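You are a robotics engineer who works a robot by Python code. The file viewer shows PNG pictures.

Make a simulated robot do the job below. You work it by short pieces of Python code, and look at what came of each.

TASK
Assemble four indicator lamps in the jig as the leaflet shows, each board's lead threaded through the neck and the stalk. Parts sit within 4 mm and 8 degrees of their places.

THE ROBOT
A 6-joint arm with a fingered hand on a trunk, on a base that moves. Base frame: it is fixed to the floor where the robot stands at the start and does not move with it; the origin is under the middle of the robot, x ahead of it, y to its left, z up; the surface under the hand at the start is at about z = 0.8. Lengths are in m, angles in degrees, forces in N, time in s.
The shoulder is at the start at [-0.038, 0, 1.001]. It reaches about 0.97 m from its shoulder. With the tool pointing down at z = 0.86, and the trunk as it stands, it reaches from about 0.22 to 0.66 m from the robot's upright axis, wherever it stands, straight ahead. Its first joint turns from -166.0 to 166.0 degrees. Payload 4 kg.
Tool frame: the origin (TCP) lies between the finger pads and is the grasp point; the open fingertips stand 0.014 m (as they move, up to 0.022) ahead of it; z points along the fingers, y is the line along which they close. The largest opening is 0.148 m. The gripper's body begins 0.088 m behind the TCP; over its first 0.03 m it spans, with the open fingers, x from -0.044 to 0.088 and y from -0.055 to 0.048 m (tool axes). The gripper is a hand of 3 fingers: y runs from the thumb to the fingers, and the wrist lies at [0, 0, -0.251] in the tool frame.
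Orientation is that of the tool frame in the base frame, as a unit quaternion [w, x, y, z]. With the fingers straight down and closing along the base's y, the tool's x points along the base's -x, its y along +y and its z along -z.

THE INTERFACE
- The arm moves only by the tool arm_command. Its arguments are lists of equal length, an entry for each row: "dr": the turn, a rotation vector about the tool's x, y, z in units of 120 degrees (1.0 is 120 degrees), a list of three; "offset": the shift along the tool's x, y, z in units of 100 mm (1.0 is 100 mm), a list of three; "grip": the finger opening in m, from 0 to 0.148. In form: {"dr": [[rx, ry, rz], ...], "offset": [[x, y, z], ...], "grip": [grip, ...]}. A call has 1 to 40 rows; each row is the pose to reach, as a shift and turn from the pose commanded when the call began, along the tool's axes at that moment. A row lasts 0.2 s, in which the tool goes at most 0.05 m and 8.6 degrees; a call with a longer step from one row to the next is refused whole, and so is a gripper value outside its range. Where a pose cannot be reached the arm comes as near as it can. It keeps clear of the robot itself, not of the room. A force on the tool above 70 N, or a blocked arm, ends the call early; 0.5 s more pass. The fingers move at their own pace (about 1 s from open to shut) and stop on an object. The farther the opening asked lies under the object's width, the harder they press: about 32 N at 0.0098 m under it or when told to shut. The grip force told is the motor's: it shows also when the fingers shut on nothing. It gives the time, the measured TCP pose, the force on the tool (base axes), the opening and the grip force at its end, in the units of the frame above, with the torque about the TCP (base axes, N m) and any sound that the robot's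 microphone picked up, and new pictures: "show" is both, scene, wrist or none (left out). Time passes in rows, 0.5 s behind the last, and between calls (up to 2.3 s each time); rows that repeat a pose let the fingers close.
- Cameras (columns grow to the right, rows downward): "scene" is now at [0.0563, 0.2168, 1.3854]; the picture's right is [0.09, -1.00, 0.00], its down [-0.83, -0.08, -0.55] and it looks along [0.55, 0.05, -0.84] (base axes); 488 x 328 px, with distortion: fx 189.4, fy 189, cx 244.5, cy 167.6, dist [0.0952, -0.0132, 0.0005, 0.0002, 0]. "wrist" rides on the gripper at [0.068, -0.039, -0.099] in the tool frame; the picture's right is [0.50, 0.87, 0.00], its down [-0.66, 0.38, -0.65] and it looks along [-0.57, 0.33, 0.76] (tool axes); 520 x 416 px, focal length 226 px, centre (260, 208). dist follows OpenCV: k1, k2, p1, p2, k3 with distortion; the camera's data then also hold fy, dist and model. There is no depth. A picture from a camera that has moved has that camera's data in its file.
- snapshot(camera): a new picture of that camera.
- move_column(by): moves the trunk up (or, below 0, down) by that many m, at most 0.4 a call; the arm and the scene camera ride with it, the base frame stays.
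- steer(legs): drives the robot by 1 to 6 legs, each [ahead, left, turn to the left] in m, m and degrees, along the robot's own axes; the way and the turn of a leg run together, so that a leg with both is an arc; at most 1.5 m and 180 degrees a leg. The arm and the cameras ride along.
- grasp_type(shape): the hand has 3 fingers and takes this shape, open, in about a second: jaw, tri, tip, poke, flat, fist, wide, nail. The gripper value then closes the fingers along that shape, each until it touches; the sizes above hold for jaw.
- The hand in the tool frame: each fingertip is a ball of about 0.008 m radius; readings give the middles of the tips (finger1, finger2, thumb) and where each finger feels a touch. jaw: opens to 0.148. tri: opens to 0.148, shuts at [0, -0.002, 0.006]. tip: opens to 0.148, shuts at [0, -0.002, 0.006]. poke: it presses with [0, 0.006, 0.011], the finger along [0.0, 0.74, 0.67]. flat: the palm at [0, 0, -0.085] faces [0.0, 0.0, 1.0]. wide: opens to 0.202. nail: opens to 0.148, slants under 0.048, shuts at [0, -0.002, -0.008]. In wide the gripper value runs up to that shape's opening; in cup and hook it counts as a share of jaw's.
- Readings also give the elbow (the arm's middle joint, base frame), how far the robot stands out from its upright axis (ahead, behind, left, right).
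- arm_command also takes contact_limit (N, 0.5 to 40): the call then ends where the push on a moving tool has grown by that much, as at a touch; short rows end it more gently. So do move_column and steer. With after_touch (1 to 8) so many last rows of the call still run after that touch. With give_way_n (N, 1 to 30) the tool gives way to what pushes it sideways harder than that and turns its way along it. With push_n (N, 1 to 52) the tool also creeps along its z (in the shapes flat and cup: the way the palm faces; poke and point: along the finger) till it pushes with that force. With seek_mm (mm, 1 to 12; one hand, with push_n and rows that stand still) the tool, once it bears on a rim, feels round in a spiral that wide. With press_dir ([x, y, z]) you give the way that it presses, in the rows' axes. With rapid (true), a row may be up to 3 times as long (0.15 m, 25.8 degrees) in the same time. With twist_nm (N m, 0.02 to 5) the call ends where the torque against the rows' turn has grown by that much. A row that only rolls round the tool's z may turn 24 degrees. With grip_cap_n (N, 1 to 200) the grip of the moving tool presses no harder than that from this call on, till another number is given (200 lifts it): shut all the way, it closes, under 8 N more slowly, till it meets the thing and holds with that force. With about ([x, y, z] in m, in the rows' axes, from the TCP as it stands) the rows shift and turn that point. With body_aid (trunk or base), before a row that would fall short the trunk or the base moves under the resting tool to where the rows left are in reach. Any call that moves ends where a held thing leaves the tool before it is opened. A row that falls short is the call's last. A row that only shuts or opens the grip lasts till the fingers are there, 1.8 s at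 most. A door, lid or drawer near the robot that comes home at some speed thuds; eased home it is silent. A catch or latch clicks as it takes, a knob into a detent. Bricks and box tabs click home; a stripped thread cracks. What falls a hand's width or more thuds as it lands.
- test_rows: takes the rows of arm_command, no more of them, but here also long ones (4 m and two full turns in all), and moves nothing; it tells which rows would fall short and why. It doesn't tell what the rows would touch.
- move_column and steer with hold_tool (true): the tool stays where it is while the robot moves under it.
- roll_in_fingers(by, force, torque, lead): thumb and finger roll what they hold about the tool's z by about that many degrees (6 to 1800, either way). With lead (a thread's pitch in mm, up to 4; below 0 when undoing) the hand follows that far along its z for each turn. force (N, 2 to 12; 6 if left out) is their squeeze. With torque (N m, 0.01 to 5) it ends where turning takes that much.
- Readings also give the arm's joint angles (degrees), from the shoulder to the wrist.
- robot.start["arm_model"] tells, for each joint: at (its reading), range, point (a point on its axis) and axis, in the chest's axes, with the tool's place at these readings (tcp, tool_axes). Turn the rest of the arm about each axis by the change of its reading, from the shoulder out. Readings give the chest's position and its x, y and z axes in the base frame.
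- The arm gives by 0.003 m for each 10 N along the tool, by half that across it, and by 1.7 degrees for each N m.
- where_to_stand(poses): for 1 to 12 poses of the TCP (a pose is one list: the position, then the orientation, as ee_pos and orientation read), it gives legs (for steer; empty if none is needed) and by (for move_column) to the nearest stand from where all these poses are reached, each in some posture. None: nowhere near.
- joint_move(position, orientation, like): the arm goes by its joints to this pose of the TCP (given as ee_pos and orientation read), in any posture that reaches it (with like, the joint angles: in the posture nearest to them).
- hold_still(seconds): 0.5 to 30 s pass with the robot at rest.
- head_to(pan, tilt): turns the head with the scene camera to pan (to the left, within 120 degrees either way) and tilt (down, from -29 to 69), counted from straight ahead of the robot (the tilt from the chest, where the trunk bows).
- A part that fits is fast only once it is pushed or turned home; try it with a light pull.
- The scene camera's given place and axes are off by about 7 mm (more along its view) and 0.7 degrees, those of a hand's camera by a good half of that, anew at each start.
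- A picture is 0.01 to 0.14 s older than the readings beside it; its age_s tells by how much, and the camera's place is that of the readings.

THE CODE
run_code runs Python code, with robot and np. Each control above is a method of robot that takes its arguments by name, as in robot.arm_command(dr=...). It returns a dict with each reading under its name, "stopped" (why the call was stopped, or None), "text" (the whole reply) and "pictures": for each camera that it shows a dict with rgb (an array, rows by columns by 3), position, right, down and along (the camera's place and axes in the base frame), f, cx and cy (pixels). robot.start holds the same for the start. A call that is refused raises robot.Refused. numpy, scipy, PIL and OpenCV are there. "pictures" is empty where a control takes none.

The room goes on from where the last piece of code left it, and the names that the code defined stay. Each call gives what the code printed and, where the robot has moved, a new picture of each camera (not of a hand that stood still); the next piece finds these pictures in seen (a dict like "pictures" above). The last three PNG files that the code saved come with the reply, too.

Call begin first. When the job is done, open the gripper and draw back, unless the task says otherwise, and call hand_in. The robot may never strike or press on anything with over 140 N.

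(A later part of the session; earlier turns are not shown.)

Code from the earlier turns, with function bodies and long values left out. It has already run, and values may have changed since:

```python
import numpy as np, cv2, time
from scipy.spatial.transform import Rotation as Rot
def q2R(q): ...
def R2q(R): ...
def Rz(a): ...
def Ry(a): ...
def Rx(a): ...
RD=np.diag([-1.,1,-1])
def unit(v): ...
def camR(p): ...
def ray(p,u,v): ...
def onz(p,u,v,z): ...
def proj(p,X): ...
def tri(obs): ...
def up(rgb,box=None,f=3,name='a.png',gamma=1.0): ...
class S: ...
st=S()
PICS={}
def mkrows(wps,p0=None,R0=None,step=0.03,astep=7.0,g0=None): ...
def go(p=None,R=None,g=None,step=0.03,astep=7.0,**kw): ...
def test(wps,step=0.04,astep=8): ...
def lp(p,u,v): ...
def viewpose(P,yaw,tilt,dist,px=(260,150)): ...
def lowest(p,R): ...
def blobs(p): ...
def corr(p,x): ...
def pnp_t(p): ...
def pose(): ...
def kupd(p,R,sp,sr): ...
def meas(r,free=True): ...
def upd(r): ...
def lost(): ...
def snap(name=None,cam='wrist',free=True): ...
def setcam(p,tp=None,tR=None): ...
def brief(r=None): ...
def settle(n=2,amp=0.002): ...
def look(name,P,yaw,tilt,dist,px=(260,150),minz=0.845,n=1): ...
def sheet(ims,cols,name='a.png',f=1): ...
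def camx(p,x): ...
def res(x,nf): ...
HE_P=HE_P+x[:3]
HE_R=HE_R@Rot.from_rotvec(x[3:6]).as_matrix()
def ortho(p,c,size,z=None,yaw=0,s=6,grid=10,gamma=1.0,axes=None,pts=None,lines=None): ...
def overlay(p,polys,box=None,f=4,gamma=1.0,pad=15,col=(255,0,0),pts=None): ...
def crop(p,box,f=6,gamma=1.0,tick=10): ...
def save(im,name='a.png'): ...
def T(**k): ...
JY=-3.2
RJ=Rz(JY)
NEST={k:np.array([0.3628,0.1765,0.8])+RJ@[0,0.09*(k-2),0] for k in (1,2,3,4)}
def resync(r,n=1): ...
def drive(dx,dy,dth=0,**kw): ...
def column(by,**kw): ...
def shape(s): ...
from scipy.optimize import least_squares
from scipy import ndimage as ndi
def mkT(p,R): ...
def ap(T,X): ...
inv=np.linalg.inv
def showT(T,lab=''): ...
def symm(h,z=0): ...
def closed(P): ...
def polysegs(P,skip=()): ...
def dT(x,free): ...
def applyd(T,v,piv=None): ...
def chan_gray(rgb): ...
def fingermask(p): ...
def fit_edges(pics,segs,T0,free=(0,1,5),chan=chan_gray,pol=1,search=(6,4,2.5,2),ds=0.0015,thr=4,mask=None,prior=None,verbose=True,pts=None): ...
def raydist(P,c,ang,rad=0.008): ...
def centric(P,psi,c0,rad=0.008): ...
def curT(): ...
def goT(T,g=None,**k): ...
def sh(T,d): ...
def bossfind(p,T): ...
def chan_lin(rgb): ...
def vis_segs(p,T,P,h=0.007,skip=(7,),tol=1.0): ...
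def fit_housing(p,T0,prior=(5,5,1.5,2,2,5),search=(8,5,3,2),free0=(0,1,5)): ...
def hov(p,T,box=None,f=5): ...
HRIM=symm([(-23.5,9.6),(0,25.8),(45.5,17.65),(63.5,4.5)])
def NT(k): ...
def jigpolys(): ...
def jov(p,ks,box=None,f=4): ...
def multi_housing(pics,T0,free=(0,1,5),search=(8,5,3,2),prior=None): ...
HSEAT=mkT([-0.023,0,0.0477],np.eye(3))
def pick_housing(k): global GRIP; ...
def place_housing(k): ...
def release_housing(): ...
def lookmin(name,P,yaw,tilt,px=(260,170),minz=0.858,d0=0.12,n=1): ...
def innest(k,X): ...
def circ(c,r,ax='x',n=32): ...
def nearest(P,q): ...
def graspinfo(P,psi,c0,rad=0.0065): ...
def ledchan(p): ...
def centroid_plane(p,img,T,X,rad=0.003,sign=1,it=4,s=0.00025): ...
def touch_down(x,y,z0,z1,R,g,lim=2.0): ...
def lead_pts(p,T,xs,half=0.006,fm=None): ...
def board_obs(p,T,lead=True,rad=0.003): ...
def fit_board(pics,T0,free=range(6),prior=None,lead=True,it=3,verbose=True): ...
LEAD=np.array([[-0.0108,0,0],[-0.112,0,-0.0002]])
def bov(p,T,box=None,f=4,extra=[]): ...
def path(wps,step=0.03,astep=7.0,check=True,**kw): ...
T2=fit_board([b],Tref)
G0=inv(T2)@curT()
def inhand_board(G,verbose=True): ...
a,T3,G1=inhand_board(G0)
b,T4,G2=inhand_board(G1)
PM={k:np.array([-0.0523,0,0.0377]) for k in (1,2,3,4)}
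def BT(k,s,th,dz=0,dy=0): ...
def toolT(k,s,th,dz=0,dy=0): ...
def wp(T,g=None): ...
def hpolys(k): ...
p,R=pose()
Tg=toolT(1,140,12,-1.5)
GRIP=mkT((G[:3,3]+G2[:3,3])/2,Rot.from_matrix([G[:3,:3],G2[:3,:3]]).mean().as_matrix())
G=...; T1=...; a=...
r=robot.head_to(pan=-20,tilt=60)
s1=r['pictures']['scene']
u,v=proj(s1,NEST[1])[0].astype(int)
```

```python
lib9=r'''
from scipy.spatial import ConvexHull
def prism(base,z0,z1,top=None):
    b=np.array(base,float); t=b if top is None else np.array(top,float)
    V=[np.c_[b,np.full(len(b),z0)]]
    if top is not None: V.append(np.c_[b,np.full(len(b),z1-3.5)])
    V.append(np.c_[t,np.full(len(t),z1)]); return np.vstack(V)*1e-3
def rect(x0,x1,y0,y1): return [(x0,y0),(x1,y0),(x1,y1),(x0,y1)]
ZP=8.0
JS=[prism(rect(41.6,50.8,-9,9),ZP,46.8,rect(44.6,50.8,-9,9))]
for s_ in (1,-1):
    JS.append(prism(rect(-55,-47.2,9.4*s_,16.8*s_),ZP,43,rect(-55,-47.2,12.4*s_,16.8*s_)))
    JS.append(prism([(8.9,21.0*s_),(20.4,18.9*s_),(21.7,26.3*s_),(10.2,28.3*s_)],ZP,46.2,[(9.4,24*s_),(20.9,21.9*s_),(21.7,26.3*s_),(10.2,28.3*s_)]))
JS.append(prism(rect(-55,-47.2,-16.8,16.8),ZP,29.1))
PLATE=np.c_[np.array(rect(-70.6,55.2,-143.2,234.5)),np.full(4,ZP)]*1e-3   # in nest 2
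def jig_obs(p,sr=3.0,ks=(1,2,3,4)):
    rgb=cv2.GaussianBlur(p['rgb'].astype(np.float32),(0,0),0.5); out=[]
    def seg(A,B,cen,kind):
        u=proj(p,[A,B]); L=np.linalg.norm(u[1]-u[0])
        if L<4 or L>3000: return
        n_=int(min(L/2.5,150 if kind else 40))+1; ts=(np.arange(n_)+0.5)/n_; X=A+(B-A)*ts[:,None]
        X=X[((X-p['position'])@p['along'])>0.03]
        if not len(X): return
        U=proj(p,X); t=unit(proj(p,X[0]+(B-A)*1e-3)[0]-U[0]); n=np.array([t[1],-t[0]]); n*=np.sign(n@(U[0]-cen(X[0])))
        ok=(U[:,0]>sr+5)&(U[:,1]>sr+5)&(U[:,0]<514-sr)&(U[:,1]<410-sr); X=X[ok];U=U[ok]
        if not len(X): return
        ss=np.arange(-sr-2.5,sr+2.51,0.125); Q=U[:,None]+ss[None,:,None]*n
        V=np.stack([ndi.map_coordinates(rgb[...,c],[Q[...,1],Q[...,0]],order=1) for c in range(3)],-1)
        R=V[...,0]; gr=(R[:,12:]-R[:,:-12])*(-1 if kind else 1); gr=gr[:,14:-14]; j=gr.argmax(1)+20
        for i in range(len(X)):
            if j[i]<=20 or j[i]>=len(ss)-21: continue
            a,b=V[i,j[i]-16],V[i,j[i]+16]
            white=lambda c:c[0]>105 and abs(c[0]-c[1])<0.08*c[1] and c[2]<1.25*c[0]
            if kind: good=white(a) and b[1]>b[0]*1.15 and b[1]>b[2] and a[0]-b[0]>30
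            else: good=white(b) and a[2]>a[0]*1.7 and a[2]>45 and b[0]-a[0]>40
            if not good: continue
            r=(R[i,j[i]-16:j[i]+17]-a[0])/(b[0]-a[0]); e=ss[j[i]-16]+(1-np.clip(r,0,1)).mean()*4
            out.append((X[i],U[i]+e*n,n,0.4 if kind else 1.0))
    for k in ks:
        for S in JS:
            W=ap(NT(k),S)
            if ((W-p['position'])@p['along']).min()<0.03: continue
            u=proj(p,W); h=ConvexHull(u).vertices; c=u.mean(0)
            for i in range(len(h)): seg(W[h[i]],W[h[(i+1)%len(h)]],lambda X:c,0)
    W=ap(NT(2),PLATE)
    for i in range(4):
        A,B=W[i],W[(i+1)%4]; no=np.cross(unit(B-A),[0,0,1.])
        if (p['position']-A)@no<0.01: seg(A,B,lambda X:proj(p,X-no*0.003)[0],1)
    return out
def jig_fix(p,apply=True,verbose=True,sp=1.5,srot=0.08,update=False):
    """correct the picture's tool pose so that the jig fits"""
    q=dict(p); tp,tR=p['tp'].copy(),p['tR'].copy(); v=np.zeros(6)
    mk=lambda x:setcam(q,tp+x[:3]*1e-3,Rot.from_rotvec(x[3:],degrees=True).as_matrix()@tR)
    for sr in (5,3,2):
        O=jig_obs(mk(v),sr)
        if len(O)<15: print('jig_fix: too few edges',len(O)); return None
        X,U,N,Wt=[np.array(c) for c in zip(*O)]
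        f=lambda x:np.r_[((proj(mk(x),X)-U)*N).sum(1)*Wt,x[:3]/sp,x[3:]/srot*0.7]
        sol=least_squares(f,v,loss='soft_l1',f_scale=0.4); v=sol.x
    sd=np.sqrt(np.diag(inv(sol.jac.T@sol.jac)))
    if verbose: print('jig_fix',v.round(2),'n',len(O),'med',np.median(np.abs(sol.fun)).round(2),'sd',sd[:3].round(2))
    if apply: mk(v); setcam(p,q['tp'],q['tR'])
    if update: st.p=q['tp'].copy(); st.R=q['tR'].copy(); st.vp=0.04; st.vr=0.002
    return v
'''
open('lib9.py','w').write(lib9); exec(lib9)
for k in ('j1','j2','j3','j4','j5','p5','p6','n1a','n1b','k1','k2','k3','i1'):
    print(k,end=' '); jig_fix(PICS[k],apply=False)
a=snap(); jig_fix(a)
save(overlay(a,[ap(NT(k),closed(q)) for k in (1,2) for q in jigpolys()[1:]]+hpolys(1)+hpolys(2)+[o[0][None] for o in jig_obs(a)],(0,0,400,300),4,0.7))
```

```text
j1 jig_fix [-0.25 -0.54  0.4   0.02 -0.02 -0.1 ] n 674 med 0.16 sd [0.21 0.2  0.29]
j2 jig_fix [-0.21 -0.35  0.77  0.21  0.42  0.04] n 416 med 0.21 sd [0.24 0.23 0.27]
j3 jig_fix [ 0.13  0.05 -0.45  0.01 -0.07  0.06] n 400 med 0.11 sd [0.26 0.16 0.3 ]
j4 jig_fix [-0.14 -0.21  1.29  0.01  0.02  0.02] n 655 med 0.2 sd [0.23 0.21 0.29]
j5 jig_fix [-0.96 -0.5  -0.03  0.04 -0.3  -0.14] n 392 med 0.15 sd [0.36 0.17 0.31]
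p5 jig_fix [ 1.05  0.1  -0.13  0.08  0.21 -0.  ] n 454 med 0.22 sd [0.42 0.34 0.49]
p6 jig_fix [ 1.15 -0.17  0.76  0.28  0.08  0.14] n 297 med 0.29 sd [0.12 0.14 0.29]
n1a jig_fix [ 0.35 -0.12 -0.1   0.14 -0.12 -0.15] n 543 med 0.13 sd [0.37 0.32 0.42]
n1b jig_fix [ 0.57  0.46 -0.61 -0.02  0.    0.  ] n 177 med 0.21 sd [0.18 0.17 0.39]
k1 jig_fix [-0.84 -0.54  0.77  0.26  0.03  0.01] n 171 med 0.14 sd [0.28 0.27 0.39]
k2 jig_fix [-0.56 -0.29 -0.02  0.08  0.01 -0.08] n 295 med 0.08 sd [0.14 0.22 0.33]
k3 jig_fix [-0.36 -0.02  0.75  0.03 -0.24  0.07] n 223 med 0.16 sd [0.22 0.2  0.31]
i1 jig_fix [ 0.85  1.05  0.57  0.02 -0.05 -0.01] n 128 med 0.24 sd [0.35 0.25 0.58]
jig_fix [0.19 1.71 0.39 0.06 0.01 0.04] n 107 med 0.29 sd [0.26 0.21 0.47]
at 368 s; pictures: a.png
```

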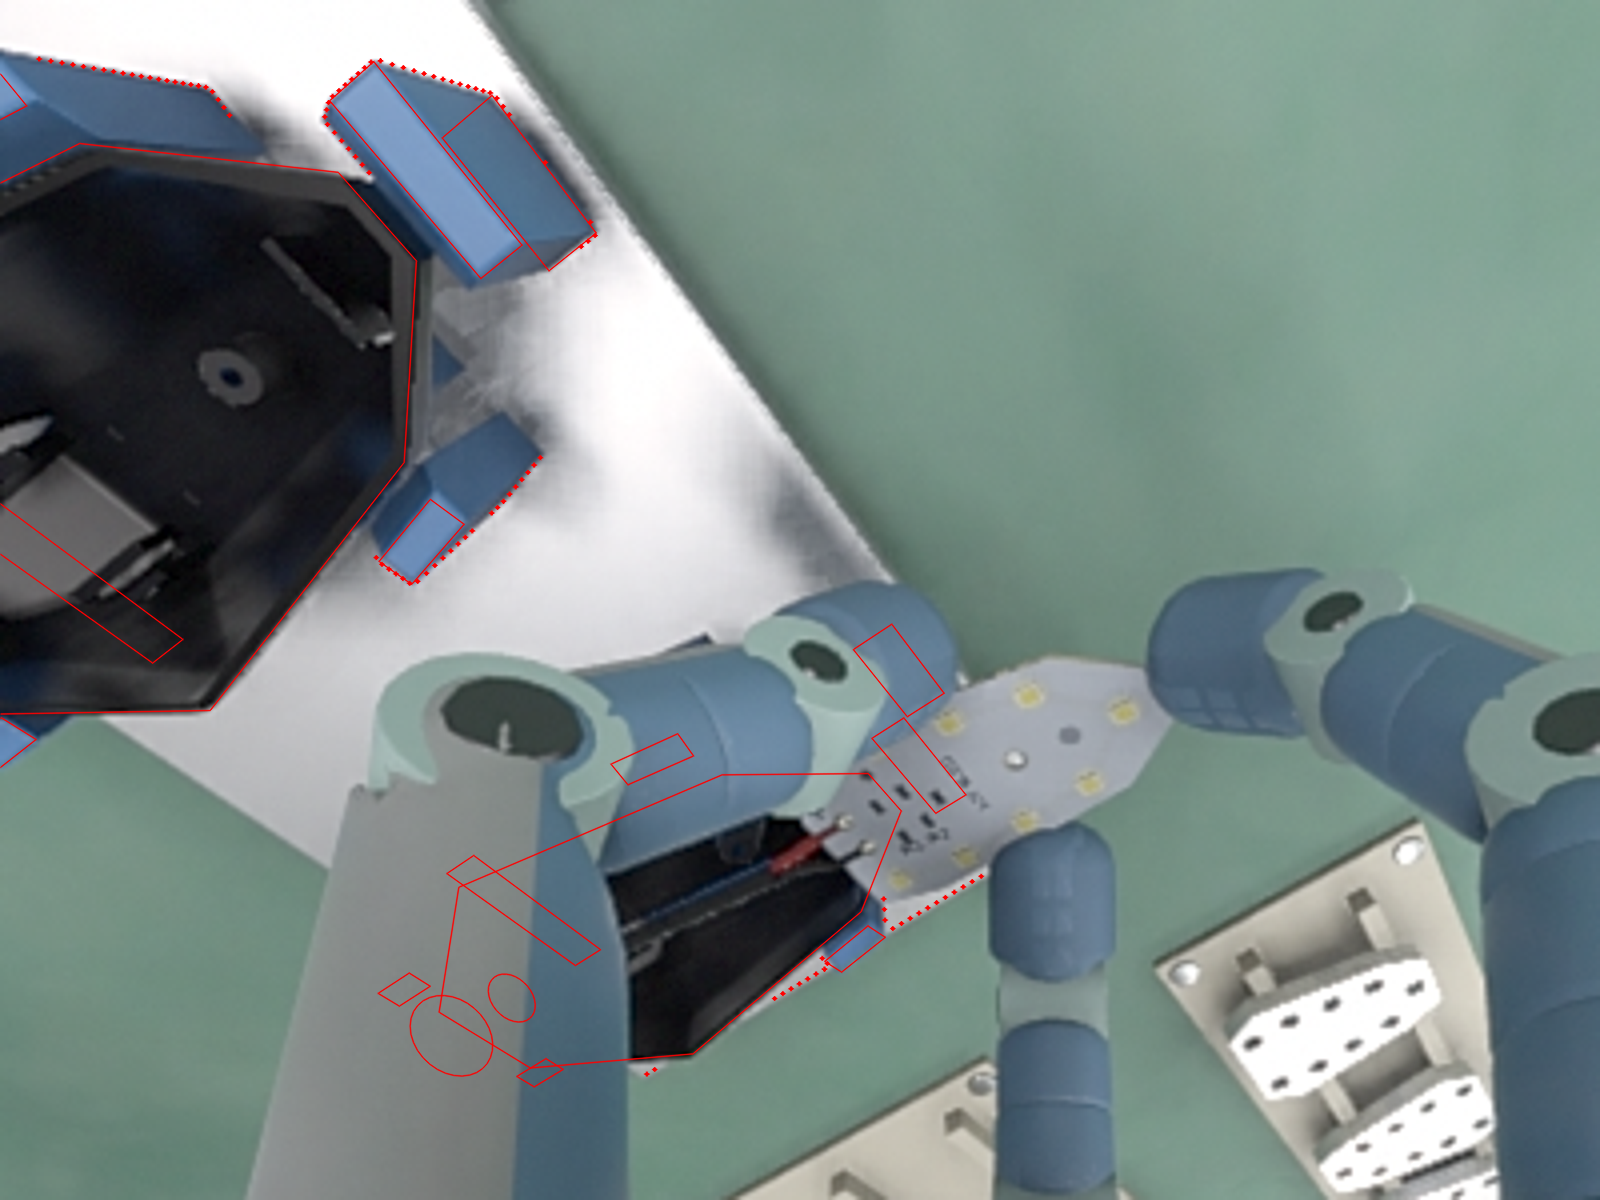

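```python
st.frozen=False
_kupd=kupd
def kupd(p,R,sp,sr):
    if st.frozen and st.vp<9: return
    _kupd(p,R,sp,sr)
def vfix(name=None,verbose=True,**k):
    a=snap(name); v=jig_fix(a,update=True,verbose=verbose,**k); st.frozen=v is not None; return a
def board_state(k,T):
    Tn=inv(NT(k))@T; ex=Tn[:3,0]; o=ap(Tn,[0,0,-0.0002])[0]; s_=(o[0]-PM[k][0])/ex[0]; q=o-ex*s_-PM[k]
    e=Rot.from_matrix(Tn[:3,:3]).as_euler('ZYX',degrees=True)
    print(f'   s {s_*1e3:.1f} th {-e[1]:.1f} yaw {e[0]:.1f} roll {e[2]:.1f} at bore dy {q[1]*1e3:.1f} dz {q[2]*1e3:.1f}')
GRIP=mkT((G[:3,3]+GRIP[:3,3])/2,Rot.from_matrix([G[:3,:3],GRIP[:3,:3]]).mean().as_matrix())
a=vfix(); board_state(1,curT()@inv(GRIP))
for s_,th in ((85,12),(70,14),(55,16.5),(45,18)):
    r=goT(toolT(1,s_,th),step=0.002,astep=0.5,contact_limit=2.5,quiet=True); print(s_,r['contact_force'],r['stopped'])
    a=vfix(); T1=fit_board([a],curT()@inv(GRIP)); board_state(1,T1); showT(inv(T1)@curT(),'   grip')
    if r['stopped']: break
save(overlay(a,hpolys(1)+[ap(T1,LEAD)],(100,110,360,300),6,0.6))
```

```text
jig_fix [0.19 1.72 0.39 0.06 0.01 0.04] n 108 med 0.28 sd [0.26 0.21 0.47]
   s 95.1 th 12.0 yaw -0.0 roll 0.2 at bore dy 2.0 dz 0.3
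85 [0.5, -0.4, 0.1] None
jig_fix [ 0.34 -0.89  0.34 -0.02  0.01 -0.12] n 67 med 0.27 sd [0.44 0.24 0.75]
board fit [-0.03 -0.03 -0.06 -0.02 -0.03 -0.02] leds [7] lead [0] rms 0.05
   s 85.4 th 12.0 yaw -0.1 roll -0.0 at bore dy -0.6 dz 0.2
   grip pos [30.1  0.8  7.9] ypr [ 30.18   0.39 179.67]
70 [-0.2, -0.5, 0.0] None
jig_fix [-0.13 -0.   -0.45  0.01 -0.03  0.05] n 77 med 0.26 sd [0.26 0.18 0.78]
board fit [-0.08 -0.04 -0.01 -0.05  0.09  0.05] leds [7] lead [0] rms 0.04
   s 69.8 th 13.9 yaw 0.1 roll -0.0 at bore dy -0.2 dz -0.4
   grip pos [30.1  0.7  8. ] ypr [ 30.1    0.27 179.63]
55 [0.3, 0.2, -0.8] None
jig_fix [-0.1  -0.3  -0.16  0.03 -0.02  0.07] n 87 med 0.15 sd [0.23 0.2  0.65]
board fit [-0.06  0.03 -0.01  0.05 -0.12  0.02] leds [7] lead [0] rms 0.05
   s 54.9 th 16.6 yaw 0.1 roll 0.1 at bore dy -0.3 dz -0.3
   grip pos [30.1  0.7  7.8] ypr [ 30.16   0.5  179.64]
t 375.3 est [0.378  0.0846 0.87  ] ee [0.3781, 0.0846, 0.87] F [0.4, 0.8, 0.9] w 0.0331 gf 4.1 stop: stopped in row 5: the force on the tool changed by as much as was asked; the commanded pose now lies on the row's line, as far along as the tool got
   > touch: [[0.0133, 0.0085, 0.006], [-0.0187, 0.006, 0.0066], [-0.0032, -0.0198, 0.0071]]
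   > stopped in row 5: the force on the tool changed by as much as was asked; the commanded pose now lies on the row's line, as far along as the tool got
45 [0.4, 0.8, 0.9] stopped in row 5: the force on the tool changed by as much as was asked; the commanded pose now lies on the row's line, as far along as the tool got
jig_fix [ 0.08  0.92 -0.33 -0.03  0.01  0.05] n 81 med 0.17 sd [0.23 0.15 0.67]
board fit [-0.21 -0.15 -0.29  0.02  0.27 -0.43] leds [7] lead [0] rms 0.07
   s 48.6 th 17.6 yaw -0.4 roll -0.1 at bore dy -0.1 dz 0.1
   grip pos [30.2  1.1  8.3] ypr [ 30.57   0.07 179.62]
at 375 s; pictures: scene, wrist, a.png
```

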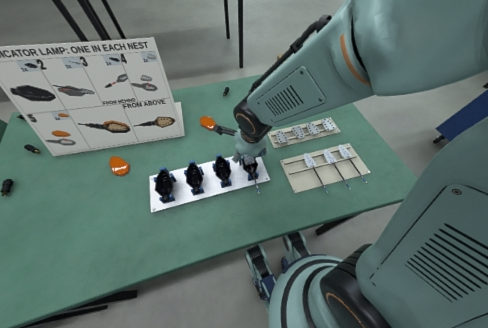

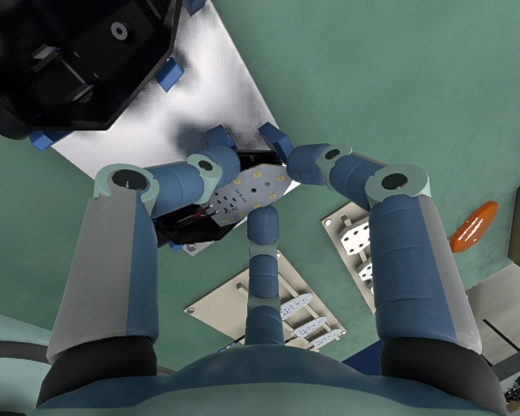

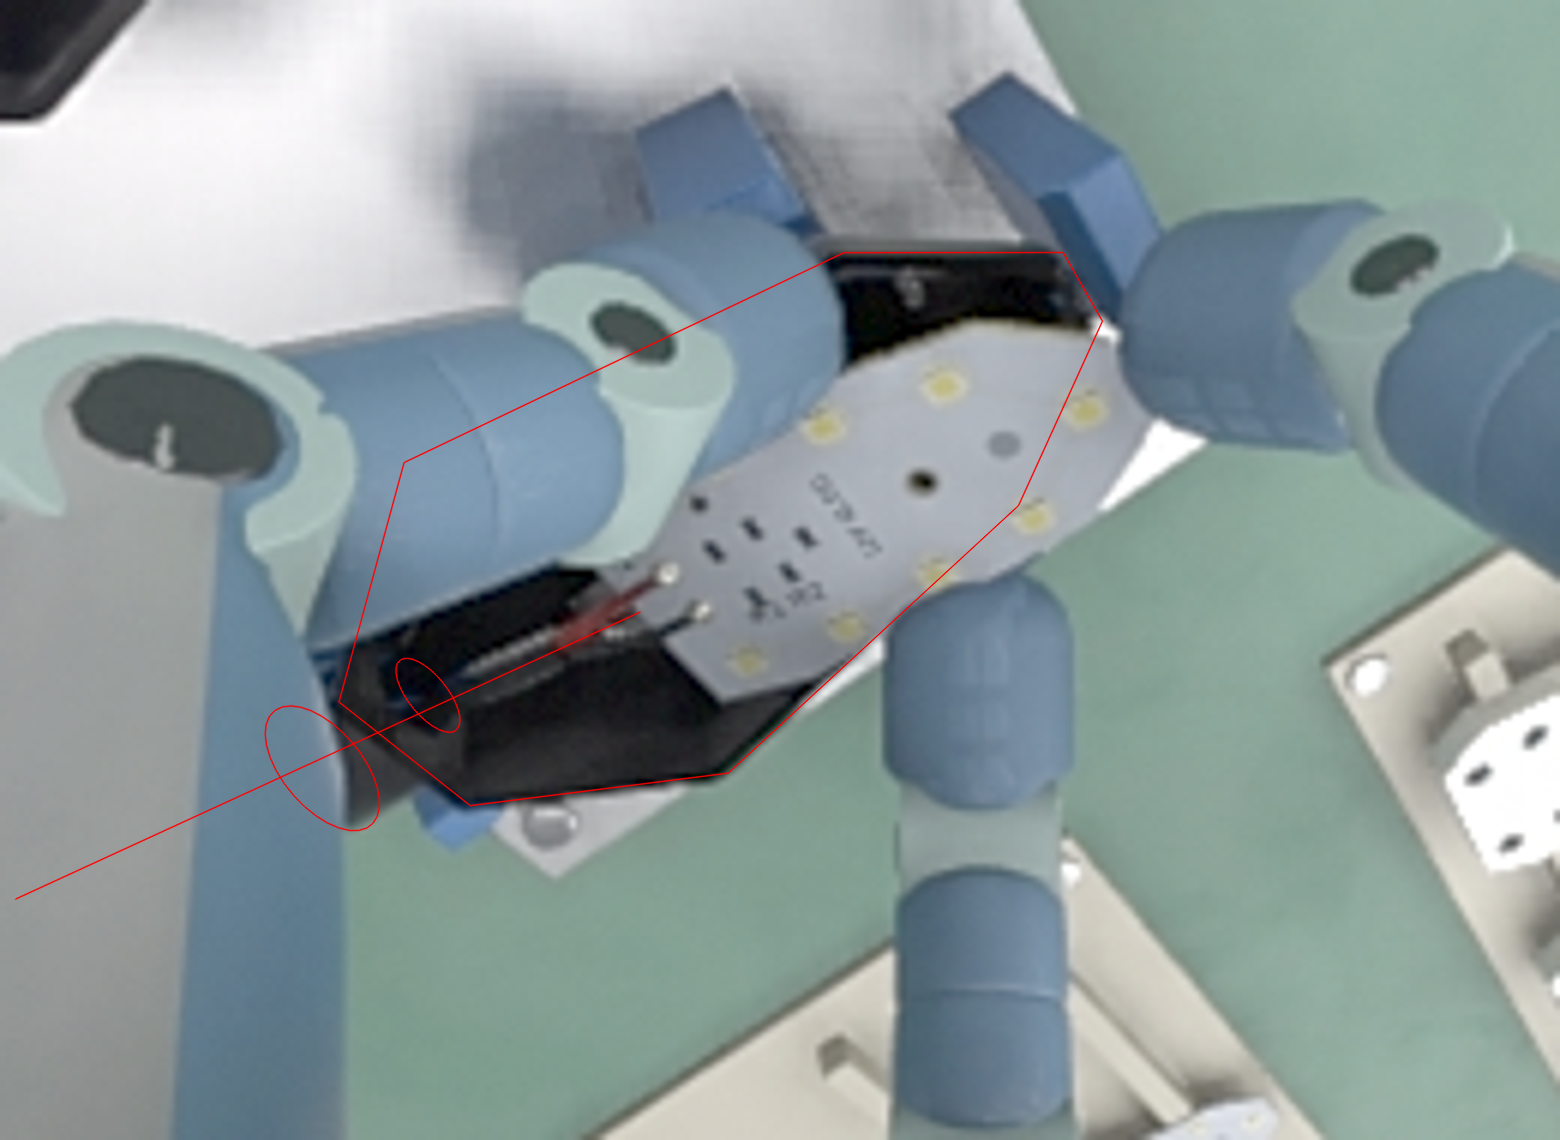

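```python
def mf(t=1.5):
    r=robot.hold_still(seconds=t); st.r=r; F=np.array(r['mean force']); print('   mean F (nest axes)',(RJ.T@F).round(2),'w',r['width'],'touch',r.get('touch')); return F
mf()
GRIP=inv(T1)@curT()
for s_,th in ((45,17.6),(42,17.8)):
    r=goT(toolT(1,s_,th,0.2),step=0.001,astep=0.5,contact_limit=2.5,quiet=True); mf()
    a=vfix(); T1=fit_board([a],curT()@inv(GRIP)); board_state(1,T1); showT(inv(T1)@curT(),'   grip')
    if r['stopped']: break
save(overlay(a,hpolys(1)+[ap(T1,LEAD)],(100,110,360,300),6,0.6))
```

```text
mean F (nest axes) [-0.03  0.15  1.11] w 0.0343 touch [[0.0142, 0.0084, 0.0054], [-0.0179, 0.006, 0.0063], [-0.0041, -0.02, 0.0076]]
   mean F (nest axes) [-0.06  0.03  0.71] w 0.0347 touch [[0.0139, 0.0077, 0.0044], [-0.018, 0.0072, 0.0063], [-0.0036, -0.0187, 0.0065]]
jig_fix [ 0.17  0.96  0.06  0.03 -0.01  0.  ] n 82 med 0.19 sd [0.27 0.13 0.65]
board fit [-0.22 -0.25  0.56  0.87  0.92  0.41] leds [7] lead [0] rms 0.08
   s 44.7 th 16.6 yaw 0.1 roll 0.9 at bore dy 0.6 dz 1.6
   grip pos [30.1  1.4  8.2] ypr [ 30.43  -0.3  178.34]
t 380.6 est [0.3744 0.0856 0.8685] ee [0.3745, 0.0856, 0.8685] F [-0.2, -0.3, 1.8] w 0.0341 gf 4.4 stop: stopped in row 2: the force on the tool changed by as much as was asked; the commanded pose now lies on the row's line, as far along as the tool got
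   > touch: [[0.0138, 0.0071, 0.0047], [-0.0183, 0.0062, 0.0062], [-0.0043, -0.0204, 0.0071]]
   > stopped in row 2: the force on the tool changed by as much as was asked; the commanded pose now lies on the row's line, as far along as the tool got
   mean F (nest axes) [-0.23 -0.05  1.2 ] w 0.0341 touch [[0.0131, 0.0073, 0.0048], [-0.0189, 0.006, 0.0062], [-0.0041, -0.0206, 0.0069]]
jig_fix [ 0.14  1.33  0.55  0.02 -0.01  0.02] n 86 med 0.18 sd [0.25 0.12 0.67]
board fit [-0.44 -0.03 -0.29  0.82 -1.04  0.56] leds [7] lead [0] rms 0.07
   s 44.7 th 18.6 yaw 0.3 roll 1.0 at bore dy 0.4 dz -0.5
   grip pos [30.9  1.2  7.9] ypr [ 30.29   1.43 179.25]
at 382 s; pictures: scene, wrist, a.png
```

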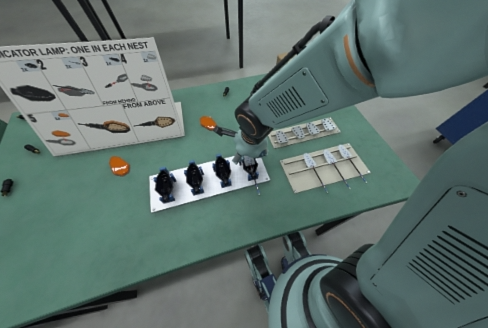

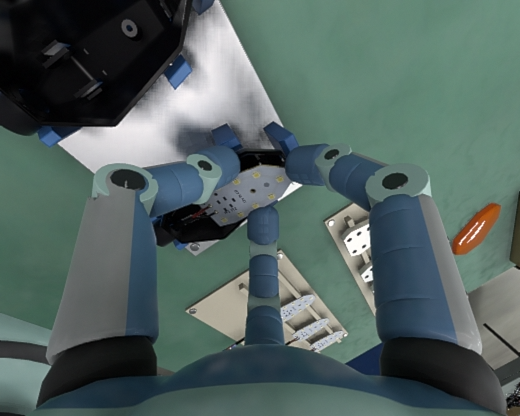

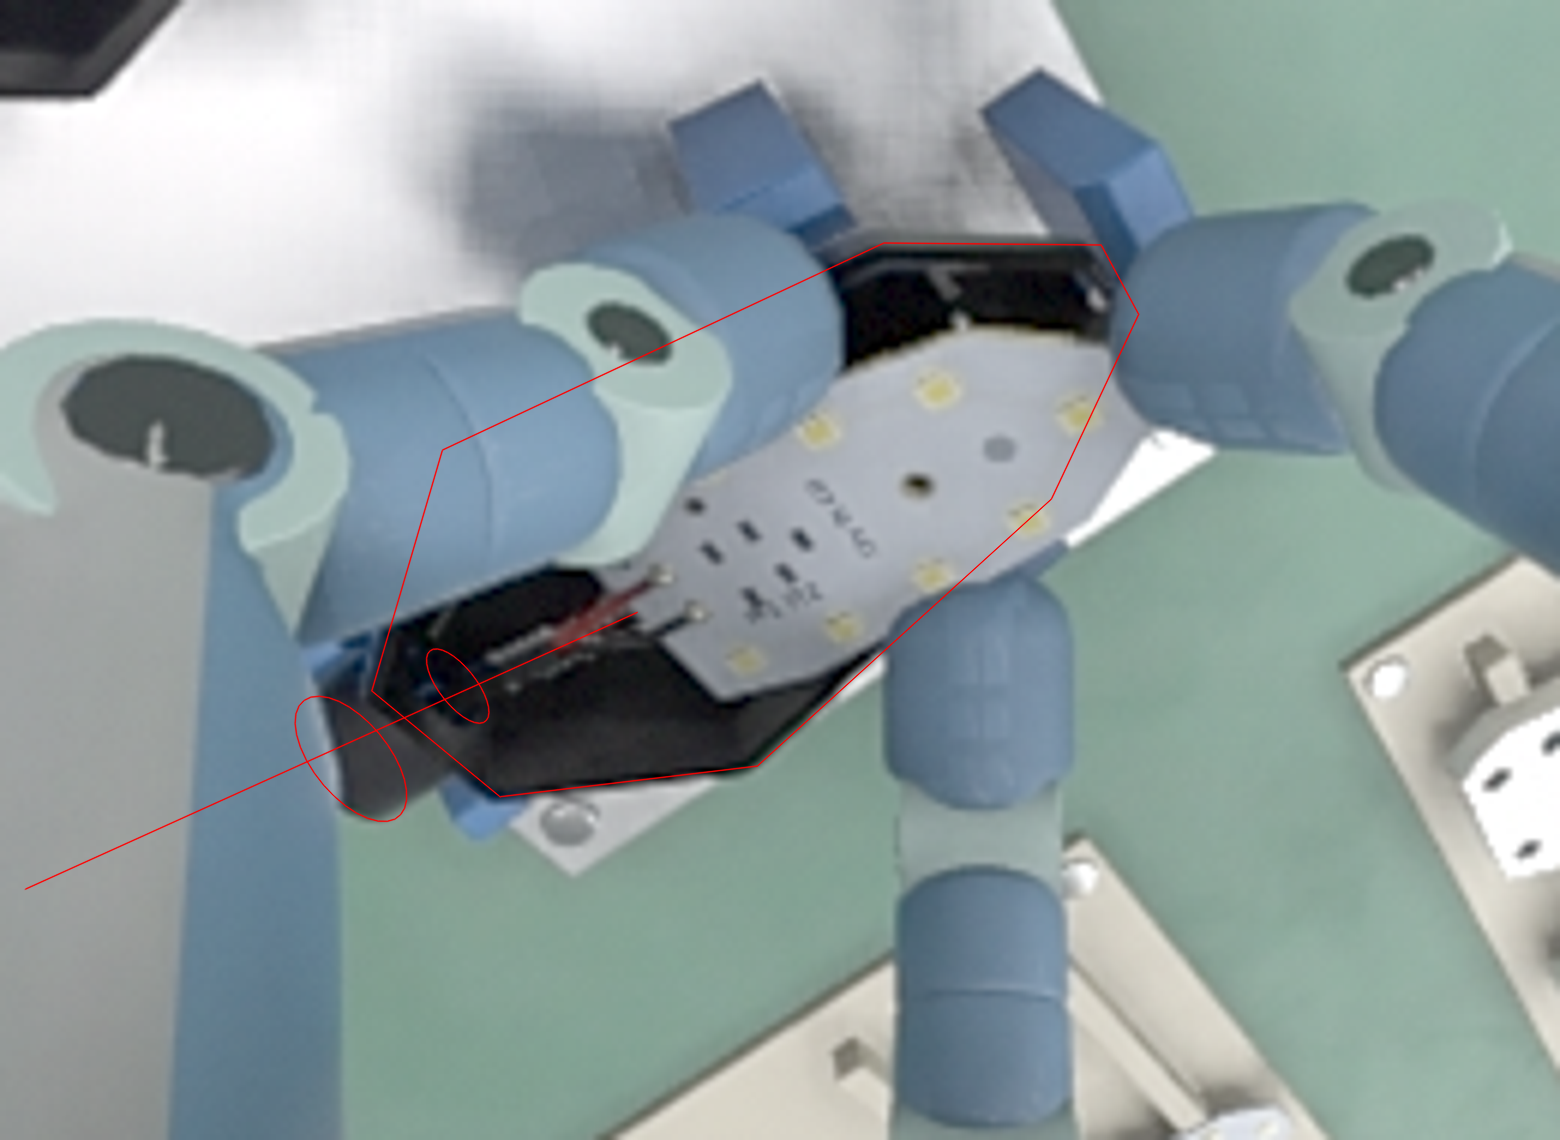

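```python
def robust_grip(n=1):
    a=snap(); T=fit_board([a],curT()@inv(GRIP),prior=(2,2,2,1,1,1)); return inv(T)@curT()
GRIP=mkT([0.0305,0.0011,0.008],Rot.from_euler('ZYX',[30.3,0.6,179.2],degrees=True).as_matrix())
for s_,th in ((44,19.8),(40,20.5)):
    r=goT(toolT(1,s_,th,0.0),step=0.001,astep=0.5,contact_limit=2.5,quiet=True); mf()
    a=vfix(); T1=fit_board([a],curT()@inv(GRIP)); board_state(1,T1); showT(inv(T1)@curT(),'   grip')
    if r['stopped']: break
save(overlay(a,hpolys(1)+[ap(T1,LEAD)],(100,110,360,300),6,0.6))
```

```text
t 383.4 est [0.3744 0.0856 0.8688] ee [0.3744, 0.0856, 0.8688] F [0.1, 0.7, 0.9] w 0.0342 gf 4.2 stop: stopped in row 4: the force on the tool changed by as much as was asked; the commanded pose now lies on the row's line, as far along as the tool got
   > touch: [[0.013, 0.0073, 0.005], [-0.0182, 0.0057, 0.0061], [-0.004, -0.0193, 0.0067]]
   > stopped in row 4: the force on the tool changed by as much as was asked; the commanded pose now lies on the row's line, as far along as the tool got
   mean F (nest axes) [-0.5   0.18  2.72] w 0.0331 touch [[0.0127, 0.0072, 0.0048], [-0.0182, 0.0063, 0.0069], [-0.0041, -0.0215, 0.0087]]
jig_fix [ 0.36  1.51  0.56  0.01 -0.04  0.13] n 84 med 0.24 sd [0.32 0.13 0.69]
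board fit [-0.89  0.06  0.06 -0.34  0.93  0.05] leds [7] lead [0] rms 0.08
   s 44.1 th 17.7 yaw 0.1 roll -0.0 at bore dy 0.8 dz 0.9
   grip pos [31.2  1.   8.2] ypr [ 30.13  -0.37 179.04]
at 385 s; pictures: scene, wrist, a.png
```

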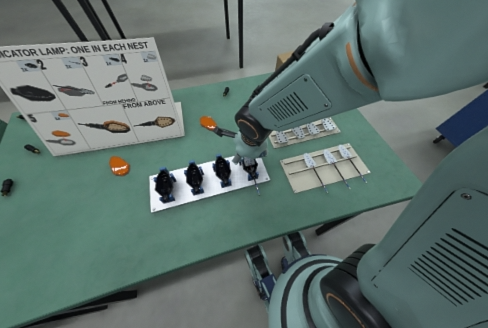

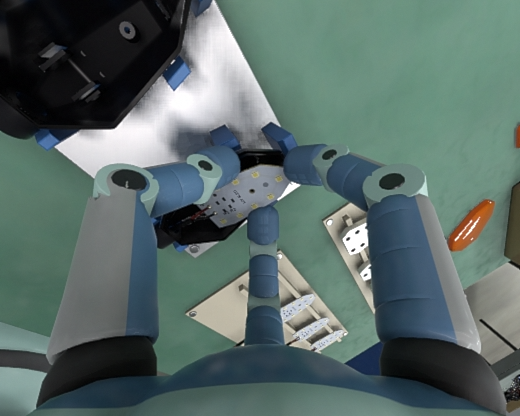

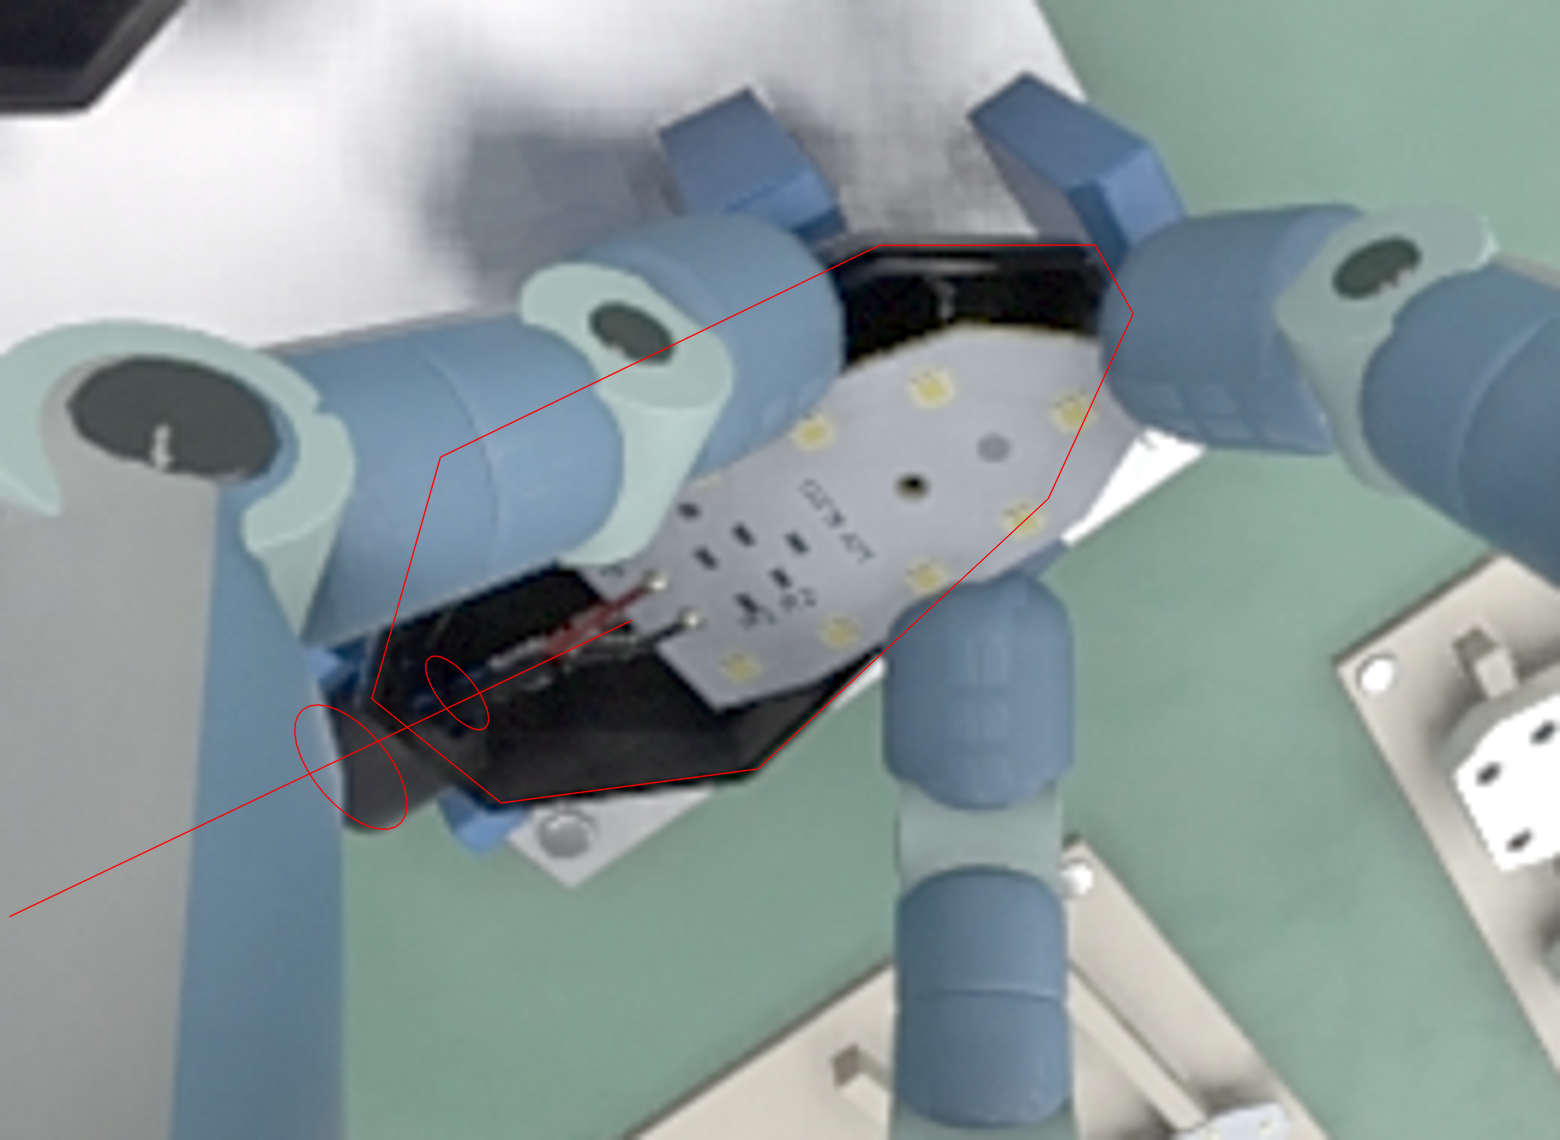

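```python
def intool(u,v,n,d):
    r=HE_R@unit([(u-259.5)/225.8,(v-207.5)/225.8,1]); return (HE_P+r*(d-HE_P@n)/(r@n))*1e3
for nm,(u,v),w in (('DIP',(204.5,165.5),0.008),('PIP',(129,179.5),0.0105)):
    print(nm,intool(u,v,np.array([1.,0,0]),w))
print(st.r['fingertips'],st.r['torque'])
Tt=inv(NT(1)@HSEAT)@curT()
print((ap(Tt,st.r['fingertips'])*1e3).round(1)); print((ap(Tt,st.r['touch'])*1e3).round(1))
th=np.linspace(0,2*np.pi,40)
tips=ap(curT(),st.r['fingertips'])
save(overlay(a,[t+0.008*(np.outer(np.cos(th),a['right'])+np.outer(np.sin(th),a['down'])) for t in tips],(100,110,400,300),5,0.6))
r=robot.snapshot(camera='scene'); s1=r['pictures']['scene']; u,v=proj(s1,NEST[1])[0].astype(int); save(crop(s1,(u-40,v-45,u+40,v+40),10,0.7),'b.png')
```

```text
DIP [  8.     -33.8798 -12.3006]
PIP [ 10.5    -53.2378 -40.6472]
[[0.0188, 0.0103, 0.005], [-0.0203, 0.0122, 0.0055], [0.0002, -0.0241, 0.0051]] [0.06, 0.02, 0.02]
[[ 61.8   2.   23.7]
 [ 30.8 -19.4  13.1]
 [ 30.2  22.3  12.9]]
[[ 55.3   1.6  21.8]
 [ 30.1 -13.2  11.3]
 [ 29.1  17.8   8.7]]
at 385 s; pictures: a.png, b.png
```

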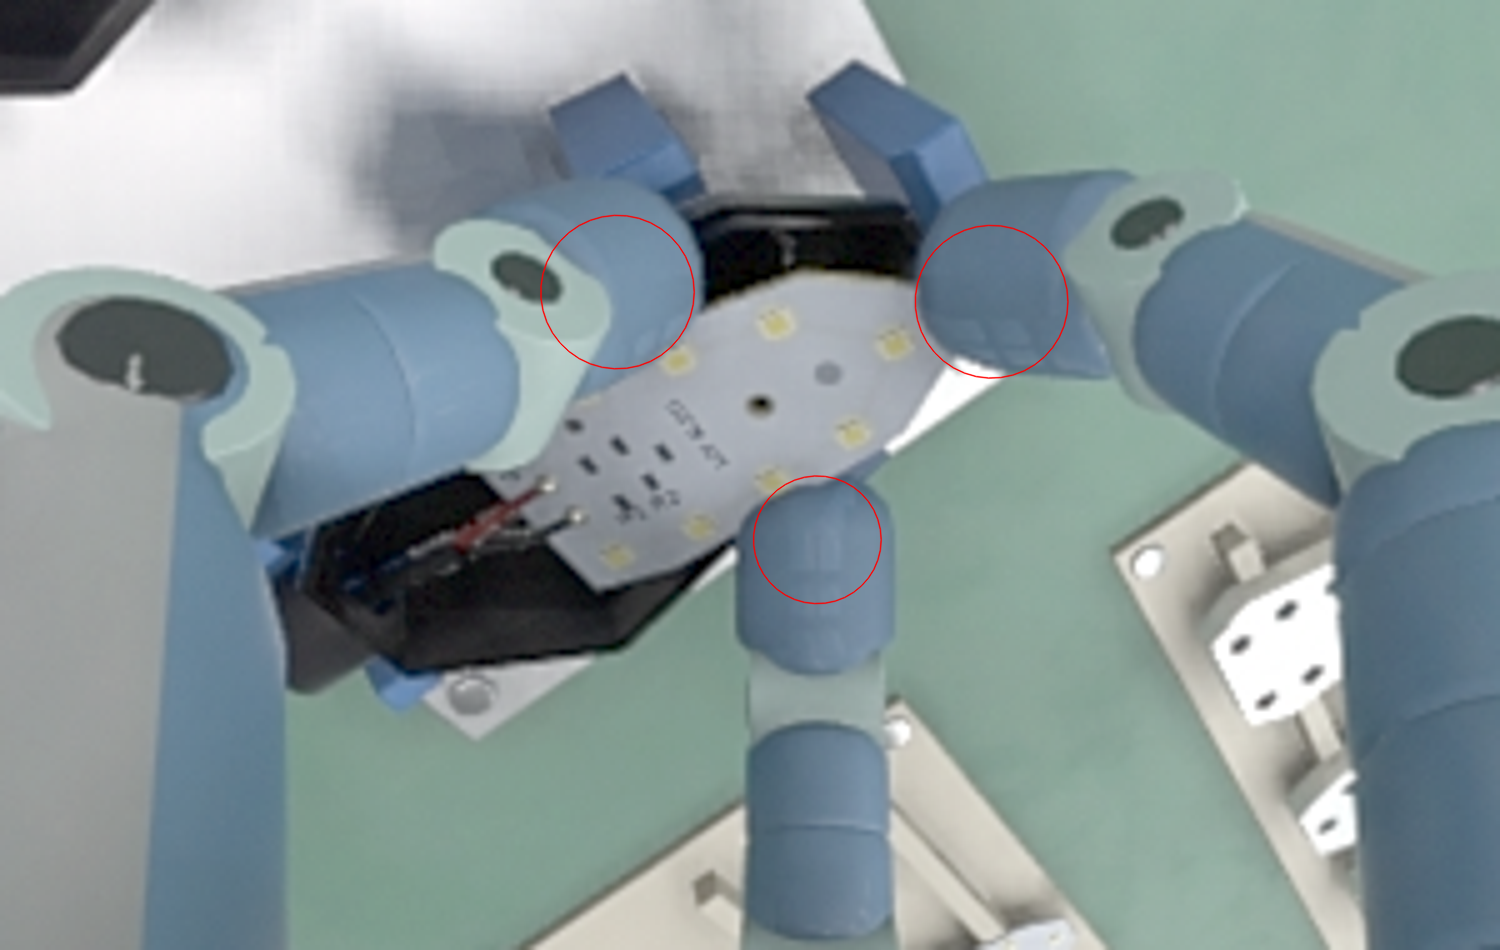

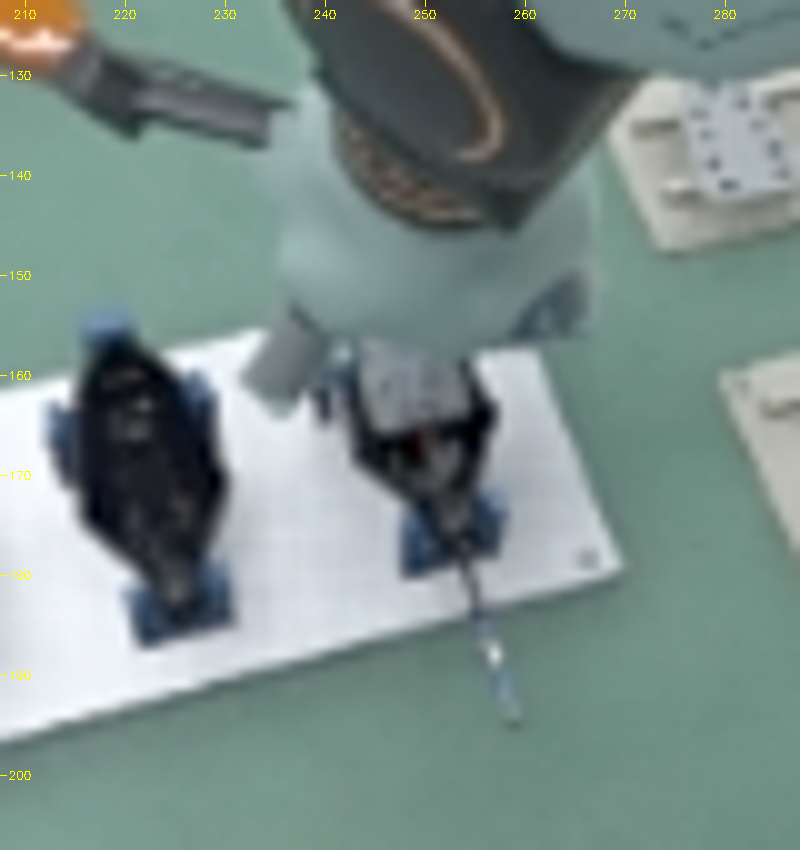

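```python
p,R=pose(); go(p+[0,0,0.0012],quiet=True); mf()
go(g=0.046); a=snap('rel1')
p,R=pose(); go(p+[0,0,0.04],step=0.008,quiet=True); st.frozen=False
go(p+[0,0,0.06],Rz(JY-120)@RD,0.148,quiet=True)
C=ap(NT(1),[-0.02,0,0.04])[0]
lookmin('v1',C,JY-120,0,(260,150),minz=0.865); jig_fix(PICS['v1'])
lookmin('v2',C,JY-30,0,(260,130),minz=0.865); jig_fix(PICS['v2'])
sheet([crop(a,(120,110,360,280),3,0.7),crop(PICS['v1'],(120,90,360,220),3.5,0.7),crop(PICS['v2'],(190,0,330,220),3,0.7)],2)
```

```text
mean F (nest axes) [ 0.04 -0.16  0.45] w 0.0335 touch [[0.0133, 0.0072, 0.0049], [-0.0196, 0.0055, 0.0061], [-0.004, -0.0202, 0.0072]]
t 388.1 est [0.3747 0.0871 0.8706] ee [0.3754, 0.0851, 0.8706] F [-1.1, -0.5, -0.5] w 0.0474 gf 0.0 stop: None
   > mean force: [-0.03, -0.14, 0.41]
v1 dist 0.156
jig_fix [ 0.89 -0.07 -0.   -0.03 -0.11  0.17] n 212 med 0.2 sd [0.28 0.19 0.32]
v2 dist 0.15
jig_fix [ 0.37 -0.52 -0.22  0.59  0.12 -0.01] n 242 med 0.17 sd [0.24 0.21 0.28]
at 397 s; pictures: scene, wrist, a.png
```

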